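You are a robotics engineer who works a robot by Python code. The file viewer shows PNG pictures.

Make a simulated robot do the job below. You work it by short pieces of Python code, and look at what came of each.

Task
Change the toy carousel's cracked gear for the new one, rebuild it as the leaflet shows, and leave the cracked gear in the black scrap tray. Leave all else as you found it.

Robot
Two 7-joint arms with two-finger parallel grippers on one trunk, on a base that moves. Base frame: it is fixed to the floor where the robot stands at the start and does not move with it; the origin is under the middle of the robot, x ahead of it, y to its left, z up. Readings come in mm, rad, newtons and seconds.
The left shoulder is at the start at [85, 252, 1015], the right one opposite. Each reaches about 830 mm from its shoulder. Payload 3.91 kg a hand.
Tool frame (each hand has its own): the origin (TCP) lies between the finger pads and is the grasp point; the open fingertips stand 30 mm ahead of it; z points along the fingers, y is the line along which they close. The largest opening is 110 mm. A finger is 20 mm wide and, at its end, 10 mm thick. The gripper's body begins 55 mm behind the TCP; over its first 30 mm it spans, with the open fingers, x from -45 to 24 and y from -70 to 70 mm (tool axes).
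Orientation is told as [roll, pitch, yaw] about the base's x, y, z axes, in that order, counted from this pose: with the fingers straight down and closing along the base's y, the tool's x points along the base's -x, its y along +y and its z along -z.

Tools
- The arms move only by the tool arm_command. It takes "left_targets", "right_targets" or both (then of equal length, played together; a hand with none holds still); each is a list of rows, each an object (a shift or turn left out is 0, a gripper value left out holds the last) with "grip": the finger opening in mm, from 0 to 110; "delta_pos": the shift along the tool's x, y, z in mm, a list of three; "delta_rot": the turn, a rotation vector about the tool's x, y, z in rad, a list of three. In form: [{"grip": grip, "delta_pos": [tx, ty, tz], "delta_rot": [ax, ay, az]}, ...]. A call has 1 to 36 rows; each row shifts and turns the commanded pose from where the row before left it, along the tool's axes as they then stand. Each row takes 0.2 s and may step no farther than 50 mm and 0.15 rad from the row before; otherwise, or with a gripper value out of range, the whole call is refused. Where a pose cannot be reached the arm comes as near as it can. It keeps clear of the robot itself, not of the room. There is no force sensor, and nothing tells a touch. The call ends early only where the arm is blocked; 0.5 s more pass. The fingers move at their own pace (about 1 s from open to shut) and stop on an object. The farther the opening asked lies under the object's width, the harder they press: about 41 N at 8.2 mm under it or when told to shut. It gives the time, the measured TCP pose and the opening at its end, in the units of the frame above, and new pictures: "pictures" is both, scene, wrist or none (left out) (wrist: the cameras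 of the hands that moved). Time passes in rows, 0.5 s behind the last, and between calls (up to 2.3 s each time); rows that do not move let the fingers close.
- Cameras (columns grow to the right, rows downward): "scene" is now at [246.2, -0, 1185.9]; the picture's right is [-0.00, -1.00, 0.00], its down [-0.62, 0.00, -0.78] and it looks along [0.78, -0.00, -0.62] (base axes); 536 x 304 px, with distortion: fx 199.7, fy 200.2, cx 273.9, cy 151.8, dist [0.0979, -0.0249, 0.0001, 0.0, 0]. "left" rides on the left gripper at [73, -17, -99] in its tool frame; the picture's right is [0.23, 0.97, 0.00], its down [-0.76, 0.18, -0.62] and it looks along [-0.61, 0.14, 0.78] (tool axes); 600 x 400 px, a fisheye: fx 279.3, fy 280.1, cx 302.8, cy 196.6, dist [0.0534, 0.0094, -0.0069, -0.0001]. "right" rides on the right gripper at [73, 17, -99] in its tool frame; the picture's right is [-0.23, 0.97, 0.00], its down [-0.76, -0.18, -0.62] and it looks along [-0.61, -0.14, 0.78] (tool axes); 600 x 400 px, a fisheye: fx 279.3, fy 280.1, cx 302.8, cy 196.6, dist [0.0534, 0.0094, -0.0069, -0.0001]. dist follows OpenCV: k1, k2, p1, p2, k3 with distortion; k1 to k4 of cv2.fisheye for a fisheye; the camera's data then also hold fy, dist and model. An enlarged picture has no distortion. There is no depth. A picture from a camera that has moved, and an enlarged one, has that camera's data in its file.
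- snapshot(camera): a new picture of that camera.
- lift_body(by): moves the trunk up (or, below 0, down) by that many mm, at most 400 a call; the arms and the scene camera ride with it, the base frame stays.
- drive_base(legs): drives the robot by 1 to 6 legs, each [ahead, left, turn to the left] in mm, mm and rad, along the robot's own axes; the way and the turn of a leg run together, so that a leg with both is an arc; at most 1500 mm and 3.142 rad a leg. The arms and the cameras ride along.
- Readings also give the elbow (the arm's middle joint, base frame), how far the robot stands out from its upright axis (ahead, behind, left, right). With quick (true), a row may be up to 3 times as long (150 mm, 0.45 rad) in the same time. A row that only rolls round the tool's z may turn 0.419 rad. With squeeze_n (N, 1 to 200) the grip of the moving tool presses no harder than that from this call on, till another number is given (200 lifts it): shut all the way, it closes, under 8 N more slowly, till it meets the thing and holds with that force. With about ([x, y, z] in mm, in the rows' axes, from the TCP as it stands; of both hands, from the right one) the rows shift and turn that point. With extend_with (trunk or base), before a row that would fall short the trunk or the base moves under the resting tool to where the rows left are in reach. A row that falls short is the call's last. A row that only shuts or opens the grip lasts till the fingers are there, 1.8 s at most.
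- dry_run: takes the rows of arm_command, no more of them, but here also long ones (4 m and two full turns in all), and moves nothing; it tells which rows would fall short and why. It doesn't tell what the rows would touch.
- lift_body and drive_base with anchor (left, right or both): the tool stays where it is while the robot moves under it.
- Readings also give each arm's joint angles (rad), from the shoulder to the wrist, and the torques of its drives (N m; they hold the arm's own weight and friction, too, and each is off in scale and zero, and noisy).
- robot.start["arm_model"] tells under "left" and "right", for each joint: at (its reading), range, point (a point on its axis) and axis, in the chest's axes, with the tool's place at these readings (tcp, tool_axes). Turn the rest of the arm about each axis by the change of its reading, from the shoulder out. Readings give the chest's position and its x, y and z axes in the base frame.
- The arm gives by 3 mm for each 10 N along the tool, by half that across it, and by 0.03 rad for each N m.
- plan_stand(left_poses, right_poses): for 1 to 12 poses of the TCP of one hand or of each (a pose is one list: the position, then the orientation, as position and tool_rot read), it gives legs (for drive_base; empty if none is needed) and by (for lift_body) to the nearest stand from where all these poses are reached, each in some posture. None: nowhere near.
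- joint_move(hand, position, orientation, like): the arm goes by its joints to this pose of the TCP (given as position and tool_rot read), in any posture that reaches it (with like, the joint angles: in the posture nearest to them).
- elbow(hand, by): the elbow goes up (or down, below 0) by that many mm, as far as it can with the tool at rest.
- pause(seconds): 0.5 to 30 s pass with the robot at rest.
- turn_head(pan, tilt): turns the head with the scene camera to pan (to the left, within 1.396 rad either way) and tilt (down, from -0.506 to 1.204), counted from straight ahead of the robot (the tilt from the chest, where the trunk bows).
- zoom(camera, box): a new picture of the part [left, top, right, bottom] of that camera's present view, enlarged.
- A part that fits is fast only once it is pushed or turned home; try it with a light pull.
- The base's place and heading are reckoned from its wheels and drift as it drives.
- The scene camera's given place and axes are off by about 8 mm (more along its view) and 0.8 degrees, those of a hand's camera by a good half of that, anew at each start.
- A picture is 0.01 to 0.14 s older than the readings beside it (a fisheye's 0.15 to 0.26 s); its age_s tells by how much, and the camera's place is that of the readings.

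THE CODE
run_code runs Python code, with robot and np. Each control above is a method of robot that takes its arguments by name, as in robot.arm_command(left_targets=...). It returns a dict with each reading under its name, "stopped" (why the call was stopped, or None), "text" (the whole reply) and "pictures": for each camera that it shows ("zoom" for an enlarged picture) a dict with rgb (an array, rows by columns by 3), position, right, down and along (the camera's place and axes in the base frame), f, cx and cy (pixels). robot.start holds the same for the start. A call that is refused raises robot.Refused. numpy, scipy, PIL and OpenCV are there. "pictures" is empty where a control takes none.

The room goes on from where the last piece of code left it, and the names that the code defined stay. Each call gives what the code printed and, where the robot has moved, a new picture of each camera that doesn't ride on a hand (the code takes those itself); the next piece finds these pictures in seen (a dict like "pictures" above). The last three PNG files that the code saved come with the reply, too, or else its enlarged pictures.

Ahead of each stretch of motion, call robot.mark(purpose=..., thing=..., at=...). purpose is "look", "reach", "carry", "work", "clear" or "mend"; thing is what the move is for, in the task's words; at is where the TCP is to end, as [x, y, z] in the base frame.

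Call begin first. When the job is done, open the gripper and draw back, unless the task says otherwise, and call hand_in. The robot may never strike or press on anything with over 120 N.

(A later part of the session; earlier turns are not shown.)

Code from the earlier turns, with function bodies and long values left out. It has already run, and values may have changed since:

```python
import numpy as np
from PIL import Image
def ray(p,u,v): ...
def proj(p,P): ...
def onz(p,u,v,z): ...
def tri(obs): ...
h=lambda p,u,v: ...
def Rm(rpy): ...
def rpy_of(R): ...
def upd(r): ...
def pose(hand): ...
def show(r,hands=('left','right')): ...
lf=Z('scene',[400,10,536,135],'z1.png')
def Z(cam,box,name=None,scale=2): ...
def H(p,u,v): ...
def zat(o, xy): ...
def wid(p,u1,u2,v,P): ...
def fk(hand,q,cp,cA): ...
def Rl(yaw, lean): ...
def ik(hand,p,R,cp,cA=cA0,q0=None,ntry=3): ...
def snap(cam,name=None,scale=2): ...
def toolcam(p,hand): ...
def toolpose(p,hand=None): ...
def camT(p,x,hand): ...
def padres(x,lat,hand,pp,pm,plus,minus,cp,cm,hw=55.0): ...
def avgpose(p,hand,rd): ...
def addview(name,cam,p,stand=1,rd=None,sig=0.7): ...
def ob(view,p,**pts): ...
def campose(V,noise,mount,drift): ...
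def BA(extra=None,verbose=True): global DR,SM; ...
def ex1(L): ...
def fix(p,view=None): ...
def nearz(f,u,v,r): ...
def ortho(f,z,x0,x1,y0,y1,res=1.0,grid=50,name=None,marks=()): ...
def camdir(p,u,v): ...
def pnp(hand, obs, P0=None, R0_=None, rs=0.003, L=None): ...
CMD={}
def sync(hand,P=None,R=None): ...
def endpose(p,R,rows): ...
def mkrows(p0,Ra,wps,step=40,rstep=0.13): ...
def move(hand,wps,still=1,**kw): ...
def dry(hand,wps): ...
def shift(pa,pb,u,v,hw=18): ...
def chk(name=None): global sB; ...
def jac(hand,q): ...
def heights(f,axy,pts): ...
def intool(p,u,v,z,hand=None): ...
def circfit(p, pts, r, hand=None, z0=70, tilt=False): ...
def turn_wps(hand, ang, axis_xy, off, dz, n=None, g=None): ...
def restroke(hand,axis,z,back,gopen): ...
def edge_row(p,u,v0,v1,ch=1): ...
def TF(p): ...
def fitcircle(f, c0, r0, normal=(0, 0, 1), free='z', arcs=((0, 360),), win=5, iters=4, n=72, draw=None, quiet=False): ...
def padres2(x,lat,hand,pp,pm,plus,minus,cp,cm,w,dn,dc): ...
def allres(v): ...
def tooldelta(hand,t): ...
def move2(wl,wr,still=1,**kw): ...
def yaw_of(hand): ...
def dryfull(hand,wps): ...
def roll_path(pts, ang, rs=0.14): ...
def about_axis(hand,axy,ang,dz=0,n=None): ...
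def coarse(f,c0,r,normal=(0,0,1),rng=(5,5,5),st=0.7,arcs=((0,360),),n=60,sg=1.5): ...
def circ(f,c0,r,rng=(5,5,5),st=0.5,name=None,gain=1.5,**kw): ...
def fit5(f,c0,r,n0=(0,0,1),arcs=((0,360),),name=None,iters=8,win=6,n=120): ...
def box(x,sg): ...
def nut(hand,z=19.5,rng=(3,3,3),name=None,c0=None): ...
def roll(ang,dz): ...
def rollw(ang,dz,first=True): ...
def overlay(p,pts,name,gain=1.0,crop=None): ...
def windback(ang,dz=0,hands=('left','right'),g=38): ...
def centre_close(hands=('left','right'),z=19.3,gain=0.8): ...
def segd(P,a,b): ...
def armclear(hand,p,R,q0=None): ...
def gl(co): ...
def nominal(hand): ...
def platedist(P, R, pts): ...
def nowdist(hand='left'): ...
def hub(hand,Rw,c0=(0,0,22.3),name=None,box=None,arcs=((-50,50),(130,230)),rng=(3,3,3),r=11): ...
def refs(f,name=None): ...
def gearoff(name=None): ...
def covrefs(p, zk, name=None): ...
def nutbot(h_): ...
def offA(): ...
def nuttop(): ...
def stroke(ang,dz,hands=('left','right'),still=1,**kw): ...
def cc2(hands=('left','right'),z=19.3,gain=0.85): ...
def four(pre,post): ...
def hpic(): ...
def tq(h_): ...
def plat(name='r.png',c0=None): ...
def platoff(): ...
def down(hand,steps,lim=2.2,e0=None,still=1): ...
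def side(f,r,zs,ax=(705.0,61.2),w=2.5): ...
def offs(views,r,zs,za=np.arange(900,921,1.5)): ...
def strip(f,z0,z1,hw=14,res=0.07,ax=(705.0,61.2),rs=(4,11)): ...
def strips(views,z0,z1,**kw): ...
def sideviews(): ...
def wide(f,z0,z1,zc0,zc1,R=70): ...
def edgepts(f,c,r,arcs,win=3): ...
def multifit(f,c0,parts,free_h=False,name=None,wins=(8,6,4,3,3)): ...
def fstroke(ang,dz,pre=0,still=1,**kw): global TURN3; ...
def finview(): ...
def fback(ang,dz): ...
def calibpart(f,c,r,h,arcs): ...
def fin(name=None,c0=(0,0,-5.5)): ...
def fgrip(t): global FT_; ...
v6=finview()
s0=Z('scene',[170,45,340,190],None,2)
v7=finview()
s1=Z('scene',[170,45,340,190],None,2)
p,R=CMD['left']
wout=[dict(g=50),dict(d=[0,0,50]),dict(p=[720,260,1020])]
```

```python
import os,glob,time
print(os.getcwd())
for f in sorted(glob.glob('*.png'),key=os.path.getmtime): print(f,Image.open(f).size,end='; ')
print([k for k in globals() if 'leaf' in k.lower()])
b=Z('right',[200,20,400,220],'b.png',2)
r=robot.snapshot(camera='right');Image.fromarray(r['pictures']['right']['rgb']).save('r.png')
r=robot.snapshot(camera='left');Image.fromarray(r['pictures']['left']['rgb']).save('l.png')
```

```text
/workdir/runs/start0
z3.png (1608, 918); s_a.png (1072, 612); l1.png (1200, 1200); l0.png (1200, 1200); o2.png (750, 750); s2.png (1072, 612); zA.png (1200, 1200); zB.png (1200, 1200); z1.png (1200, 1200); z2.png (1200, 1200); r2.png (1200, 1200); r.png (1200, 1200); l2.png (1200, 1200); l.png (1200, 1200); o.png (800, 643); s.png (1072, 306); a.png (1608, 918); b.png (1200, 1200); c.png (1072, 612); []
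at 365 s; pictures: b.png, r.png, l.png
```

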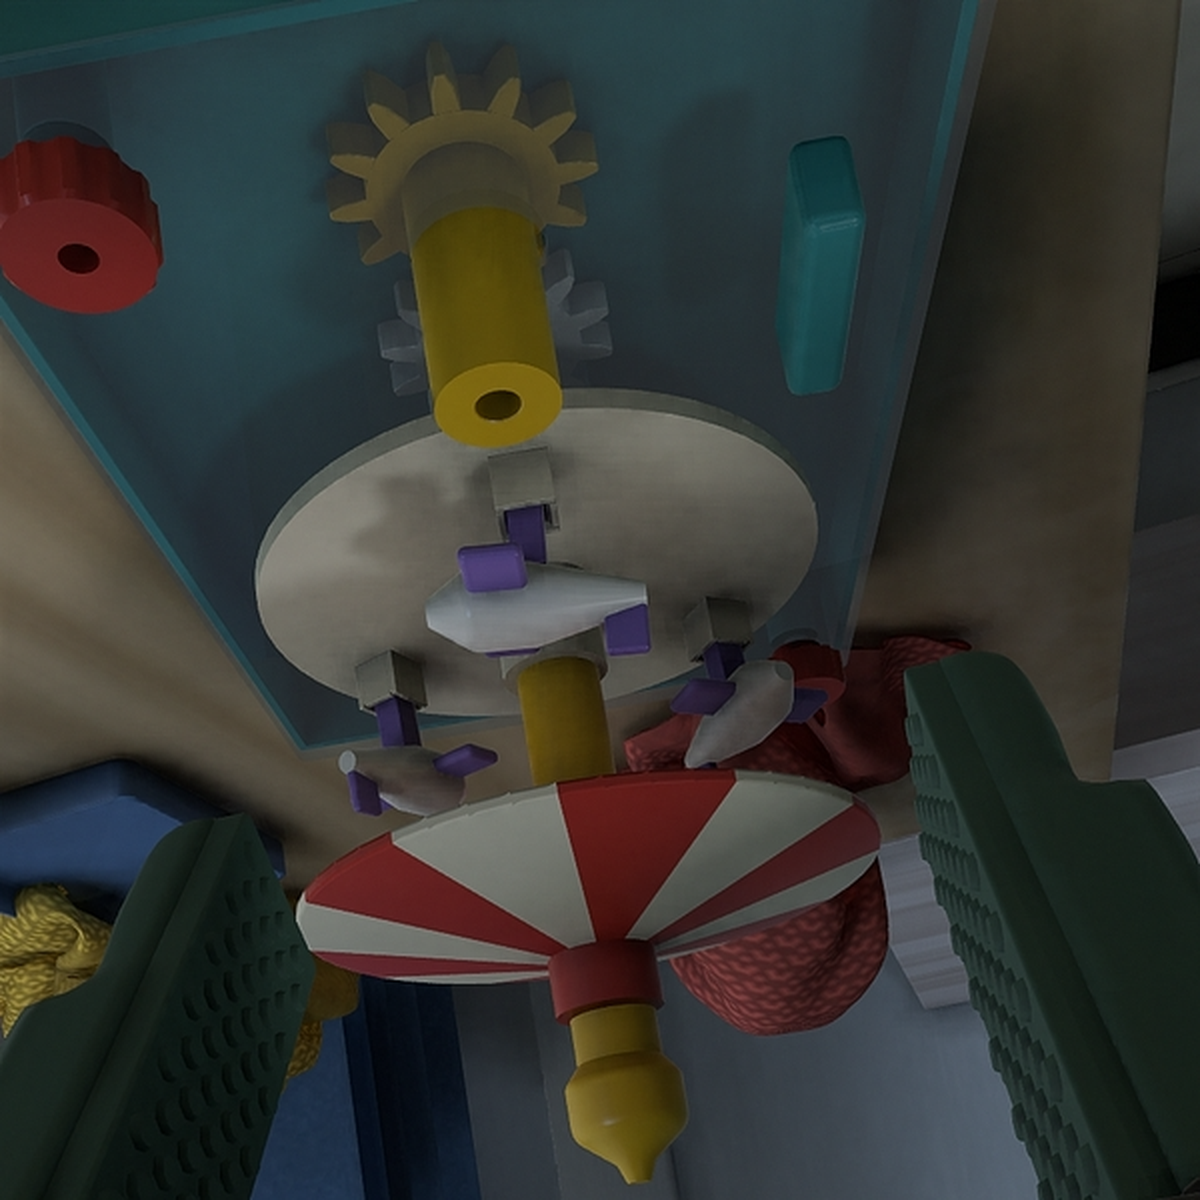

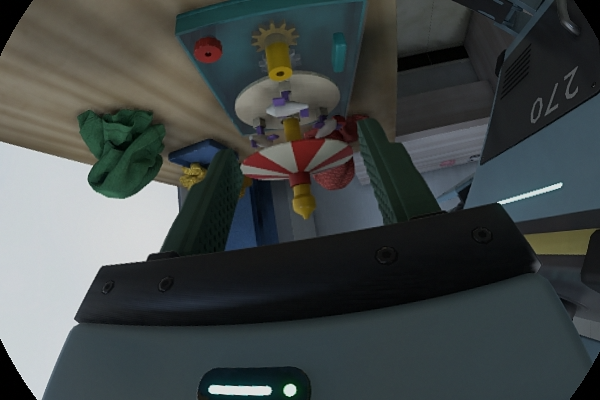

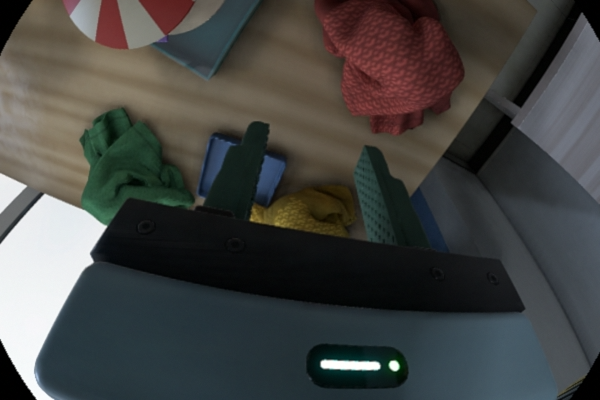

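View /workdir/runs/start0/z3.png

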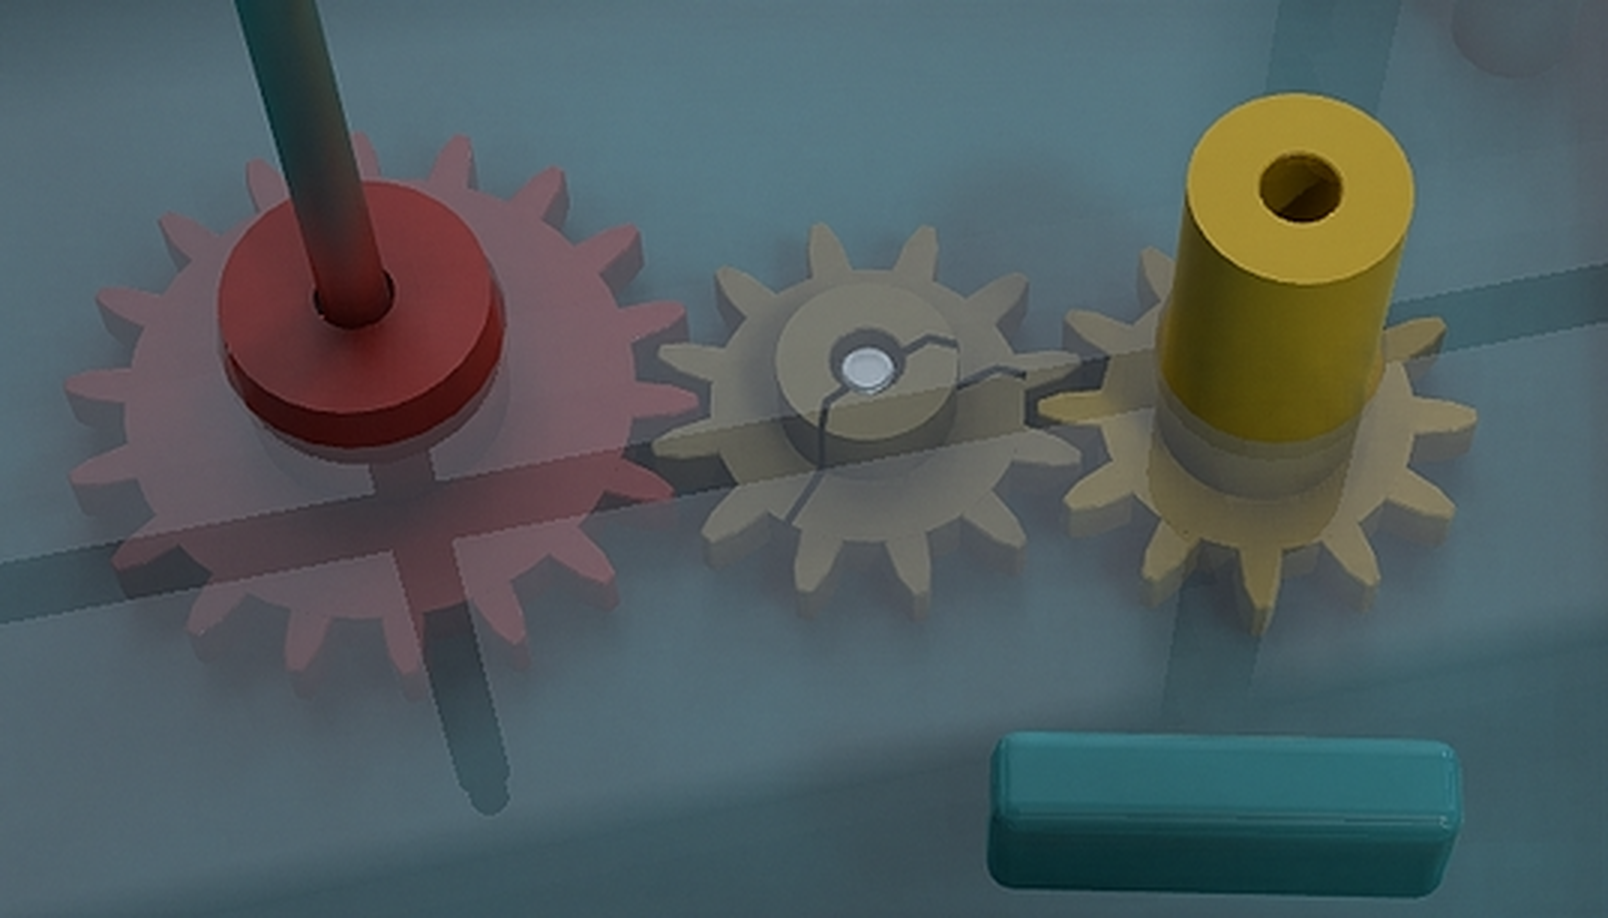

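```python
def ims(v,path,dep=0):
    if isinstance(v,dict):
        if 'rgb' in v and isinstance(v['rgb'],np.ndarray): yield path,v
        elif dep<3:
            for k,x in v.items(): yield from ims(x,path+'.'+str(k),dep+1)
L_=[]
for k,v in list(globals().items()):
    if k.startswith('_') : continue
    for pth,x in ims(v,k): L_.append((pth,x))
print([(p_,x['rgb'].shape[:2]) for p_,x in L_])
Image.fromarray(robot.start['pictures']['scene']['rgb']).resize((1072,608)).save('s.png')
```

```text
[('seen.scene', (304, 536)), ('r.pictures.left', (400, 600)), ('z1', (306, 536)), ('z2', (306, 536)), ('z3', (600, 600)), ('zr', (600, 600)), ('zl', (600, 600)), ('zs', (306, 536)), ('s', (306, 536)), ('a', (306, 536)), ('b', (600, 600)), ('last.pictures.scene', (304, 536)), ('last.pictures.right', (400, 600)), ('last.pictures.left', (400, 600)), ('lf', (306, 536)), ('s0a', (306, 536)), ('s0b', (306, 536)), ('s0c', (306, 536)), ('x', (306, 536)), ('s1', (306, 536)), ('s2', (304, 536)), ('l2', (400, 600)), ('r2', (400, 600)), ('lf1', (600, 600)), ('lf2', (600, 600)), ('rf1', (600, 600)), ('rf2', (600, 600)), ('l2a', (600, 600)), ('s2a', (306, 536)), ('s2b', (306, 536)), ('l2b', (600, 600)), ('r2a', (600, 600)), ('s2c', (306, 536)), ('f0', (306, 536)), ('f1', (306, 536)), ('f2', (306, 536)), ('fs', (304, 536)), ('l3', (400, 600)), ('l3a', (600, 600)), ('l3b', (600, 600)), ('sA', (306, 536)), ('l4a', (600, 600)), ('l4b', (600, 600)), ('sB', (306, 536)), ('l4c', (600, 600)), ('l4d', (600, 600)), ('l4e', (400, 600)), ('fx_', (306, 536)), ('l4f', (600, 600)), ('l4g', (600, 600)), ('l5', (600, 600)), ('l5a', (600, 600)), ('l5b', (600, 600)), ('l6a', (600, 600)), ('l6b', (600, 600)), ('l6c', (600, 600)), ('l7', (600, 600)), ('l8a', (600, 600)), ('l8', (600, 600)), ('l9', (600, 600)), ('s9',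 (306, 536)), ('l9b', (600, 600)), ('f9', (306, 536)), ('l10', (600, 600)), ('l10b', (600, 600)), ('c', (306, 536)), ('l10c', (600, 600)), ('fc', (600, 600)), ('lg1', (600, 600)), ('lg2', (600, 600)), ('s11', (306, 536)), ('l11', (400, 600)), ('l11b', (600, 600)), ('l12', (600, 600)), ('l13', (600, 600)), ('f12', (600, 600)), ('s14', (306, 536)), ('s14b', (306, 536)), ('fa', (306, 536)), ('fb', (306, 536)), ('r15', (400, 600)), ('r15a', (600, 600)), ('r16', (400, 600)), ('r16a', (600, 600)), ('s16b', (306, 536)), ('fr', (600, 600)), ('r16b', (600, 600)), ('fr2', (600, 600)), ('r17', (600, 600)), ('s17', (306, 536)), ('f17', (306, 536)), ('r18', (600, 600)), ('r19', (600, 600)), ('r20', (600, 600)), ('s20', (306, 536)), ('r21', (600, 600)), ('la', (600, 600)), ('ra', (600, 600)), ('sP', (306, 536)), ('lg', (600, 600)), ('sG', (306, 536)), ('l', (600, 600)), ('sH', (306, 536)), ('fH', (306, 536)), ('lh', (600, 600)), ('sN', (306, 536)), ('flh', (600, 600)), ('lh2', (600, 600)), ('T2', (600, 600)), ('cov0', (400, 600)), ('cov0a', (600, 600)), ('cov0b', (600, 600)), ('cov0s', (306, 536)), ('cov1a', (600, 600)), ('cov1b', (600, 600)), ('cov1s', (306, 536)), ('sO', (306, 536)), ('fO', (306, 536)), ('ax_', (306, 536)), ('sO2', (306, 536)), ('fO2', (306, 536)), ('sBase', (306, 536)), ('fBase', (306, 536)), ('sNG', (306, 536)), ('fNG', (306, 536)), ('ro', (600, 600)), ('fro', (600, 600)), ('ro2', (600, 600)), ('ro3', (600, 600)), ('ro4', (600, 600)), ('sT', (306, 536)), ('fT', (306, 536)), ('rt', (600, 600)), ('frt', (600, 600)), ('sE', (306, 536)), ('fE', (306, 536)), ('rt2', (600, 600)), ('rn', (600, 600)), ('frn', (600, 600)), ('rn2', (600, 600)), ('rn3', (600, 600)), ('sI', (306, 536)), ('fI', (306, 536)), ('rr_', (600, 600)), ('f_now', (600, 600)), ('fn3', (600, 600)), ('f_',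 (600, 600)), ('rn5', (600, 600)), ('cv_', (600, 600)), ('sc', (306, 536)), ('cv2_', (600, 600)), ('cv3_', (600, 600)), ('cv4_', (600, 600)), ('sA_', (306, 536)), ('lB_', (600, 600)), ('sA2', (306, 536)), ('fA2', (306, 536)), ('lB2', (600, 600)), ('TB2', (600, 600)), ('T0', (600, 600)), ('T4', (600, 600)), ('sR_', (306, 536)), ('fR_', (306, 536)), ('cv5_', (600, 600)), ('cv6_', (600, 600)), ('cv7_', (600, 600)), ('la_', (600, 600)), ('ra_', (600, 600)), ('pa', (600, 600)), ('pb', (600, 600)), ('paw', (600, 600)), ('pbw', (600, 600)), ('fpa', (600, 600)), ('fpb', (600, 600)), ('sA3', (306, 536)), ('fA3', (306, 536)), ('sB3', (306, 536)), ('fB3', (306, 536)), ('fs2', (306, 536)), ('p_', (600, 600)), ('fpaw', (600, 600)), ('fpbw', (600, 600)), ('qa', (600, 600)), ('qb', (600, 600)), ('sA4', (306, 536)), ('fA4', (306, 536)), ('qa2', (600, 600)), ('fq2', (600, 600)), ('pre.left', (600, 600)), ('pre.right', (600, 600)), ('post.left', (600, 600)), ('post.right', (600, 600)), ('rp', (600, 600)), ('frp', (600, 600)), ('sP2', (306, 536)), ('pl1', (306, 536)), ('pl2', (600, 600)), ('pl3', (600, 600)), ('f1_', (306, 536)), ('f2_', (600, 600)), ('f3_', (600, 600)), ('fsP', (306, 536)), ('sP3', (306, 536)), ('sX', (306, 536)), ('fX', (306, 536)), ('rq', (600, 600)), ('frq', (600, 600)), ('sQ', (306, 536)), ('fr_', (600, 600)), ('ls_', (600, 600)), ('rv_', (600, 600)), ('sv', (306, 536)), ('lv', (600, 600)), ('lc_', (600, 600)), ('lf_', (600, 600)), ('sF', (306, 536)), ('ff', (600, 600)), ('lf2_', (600, 600)), ('TFf', (600, 600)), ('v0', (600, 600)), ('v1', (600, 600)), ('v2', (600, 600)), ('v3', (600, 600)), ('v4', (600, 600)), ('v5', (600, 600)), ('v6', (600, 600)), ('s0', (306, 536)), ('v7', (600, 600))]
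at 365 s; pictures: s.png
```

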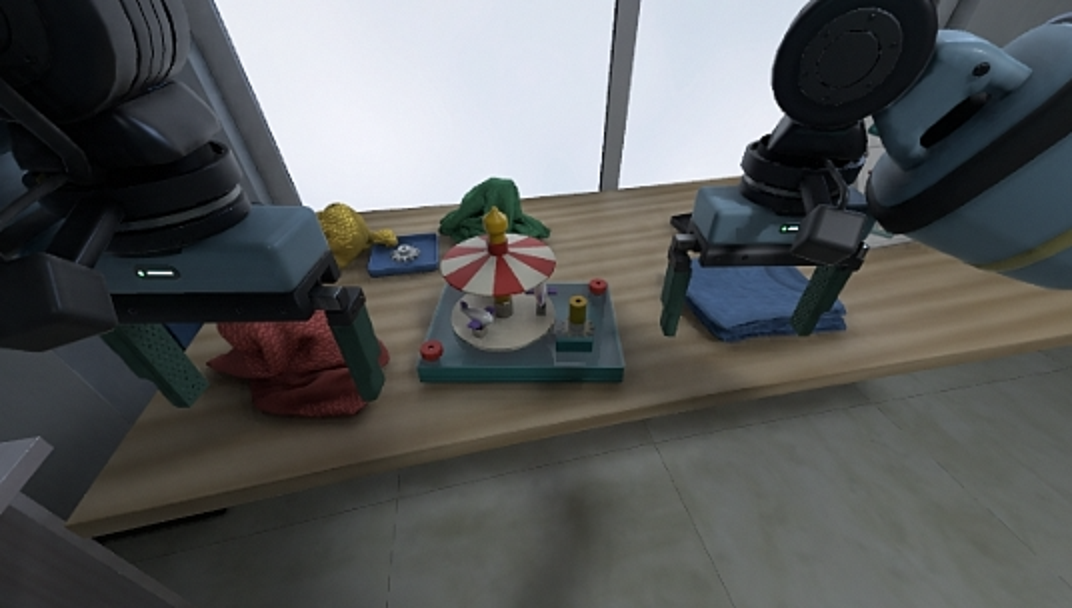

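```python
Image.fromarray(lf['rgb']).resize((1608,918),Image.LANCZOS).save('s.png')
```

```text
at 365 s; pictures: s.png
```

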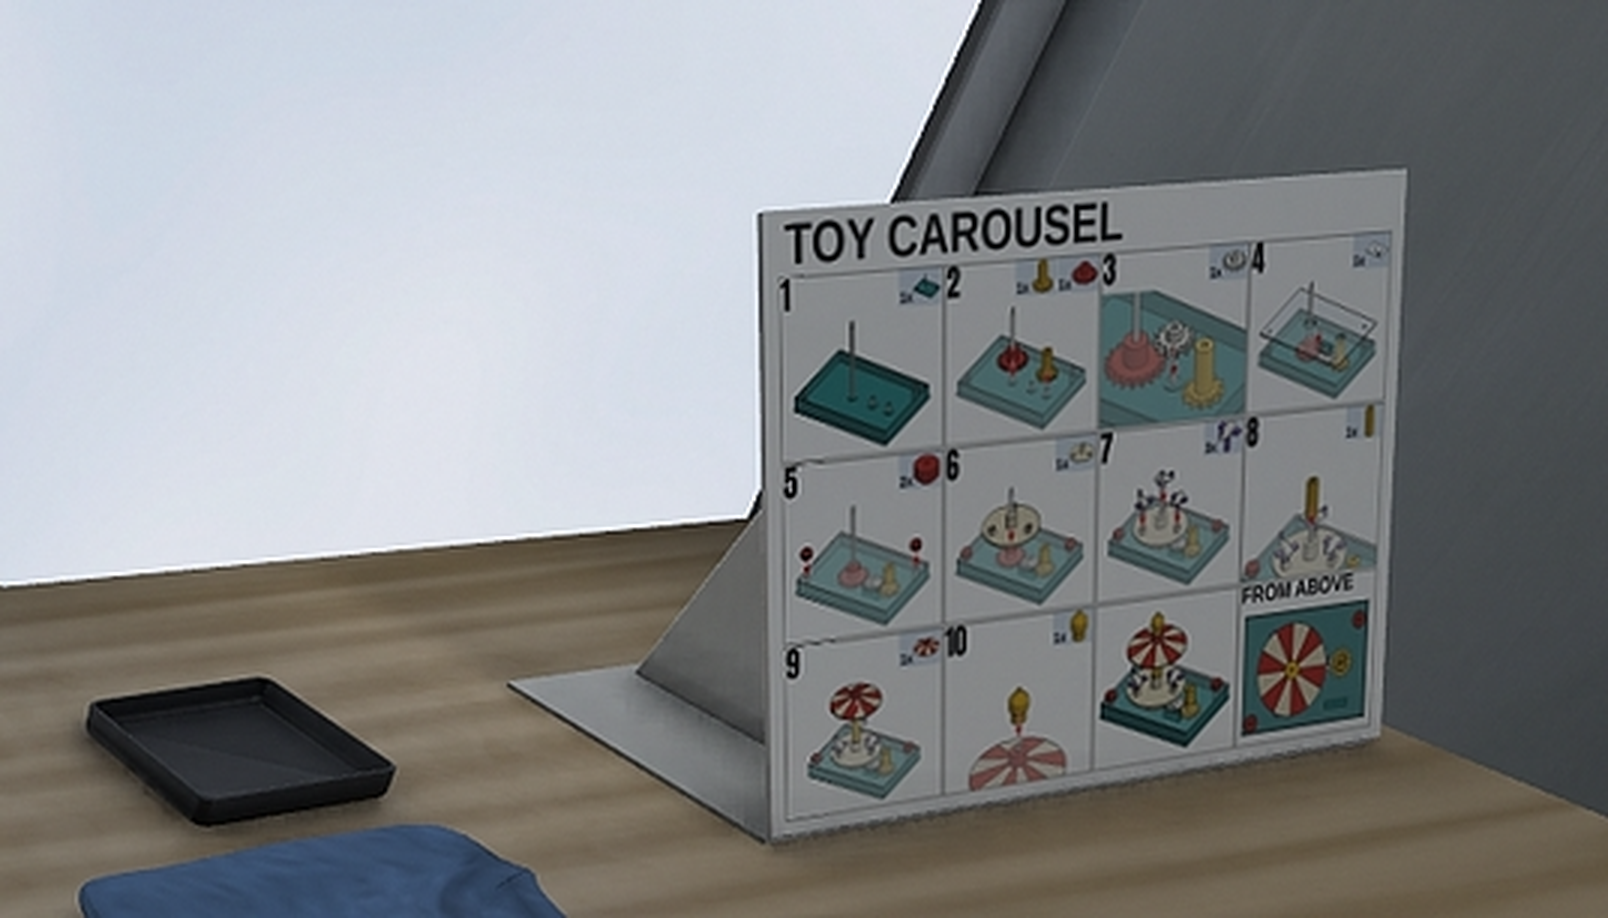

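Request:
hand_in()

```text
Handed in.
```

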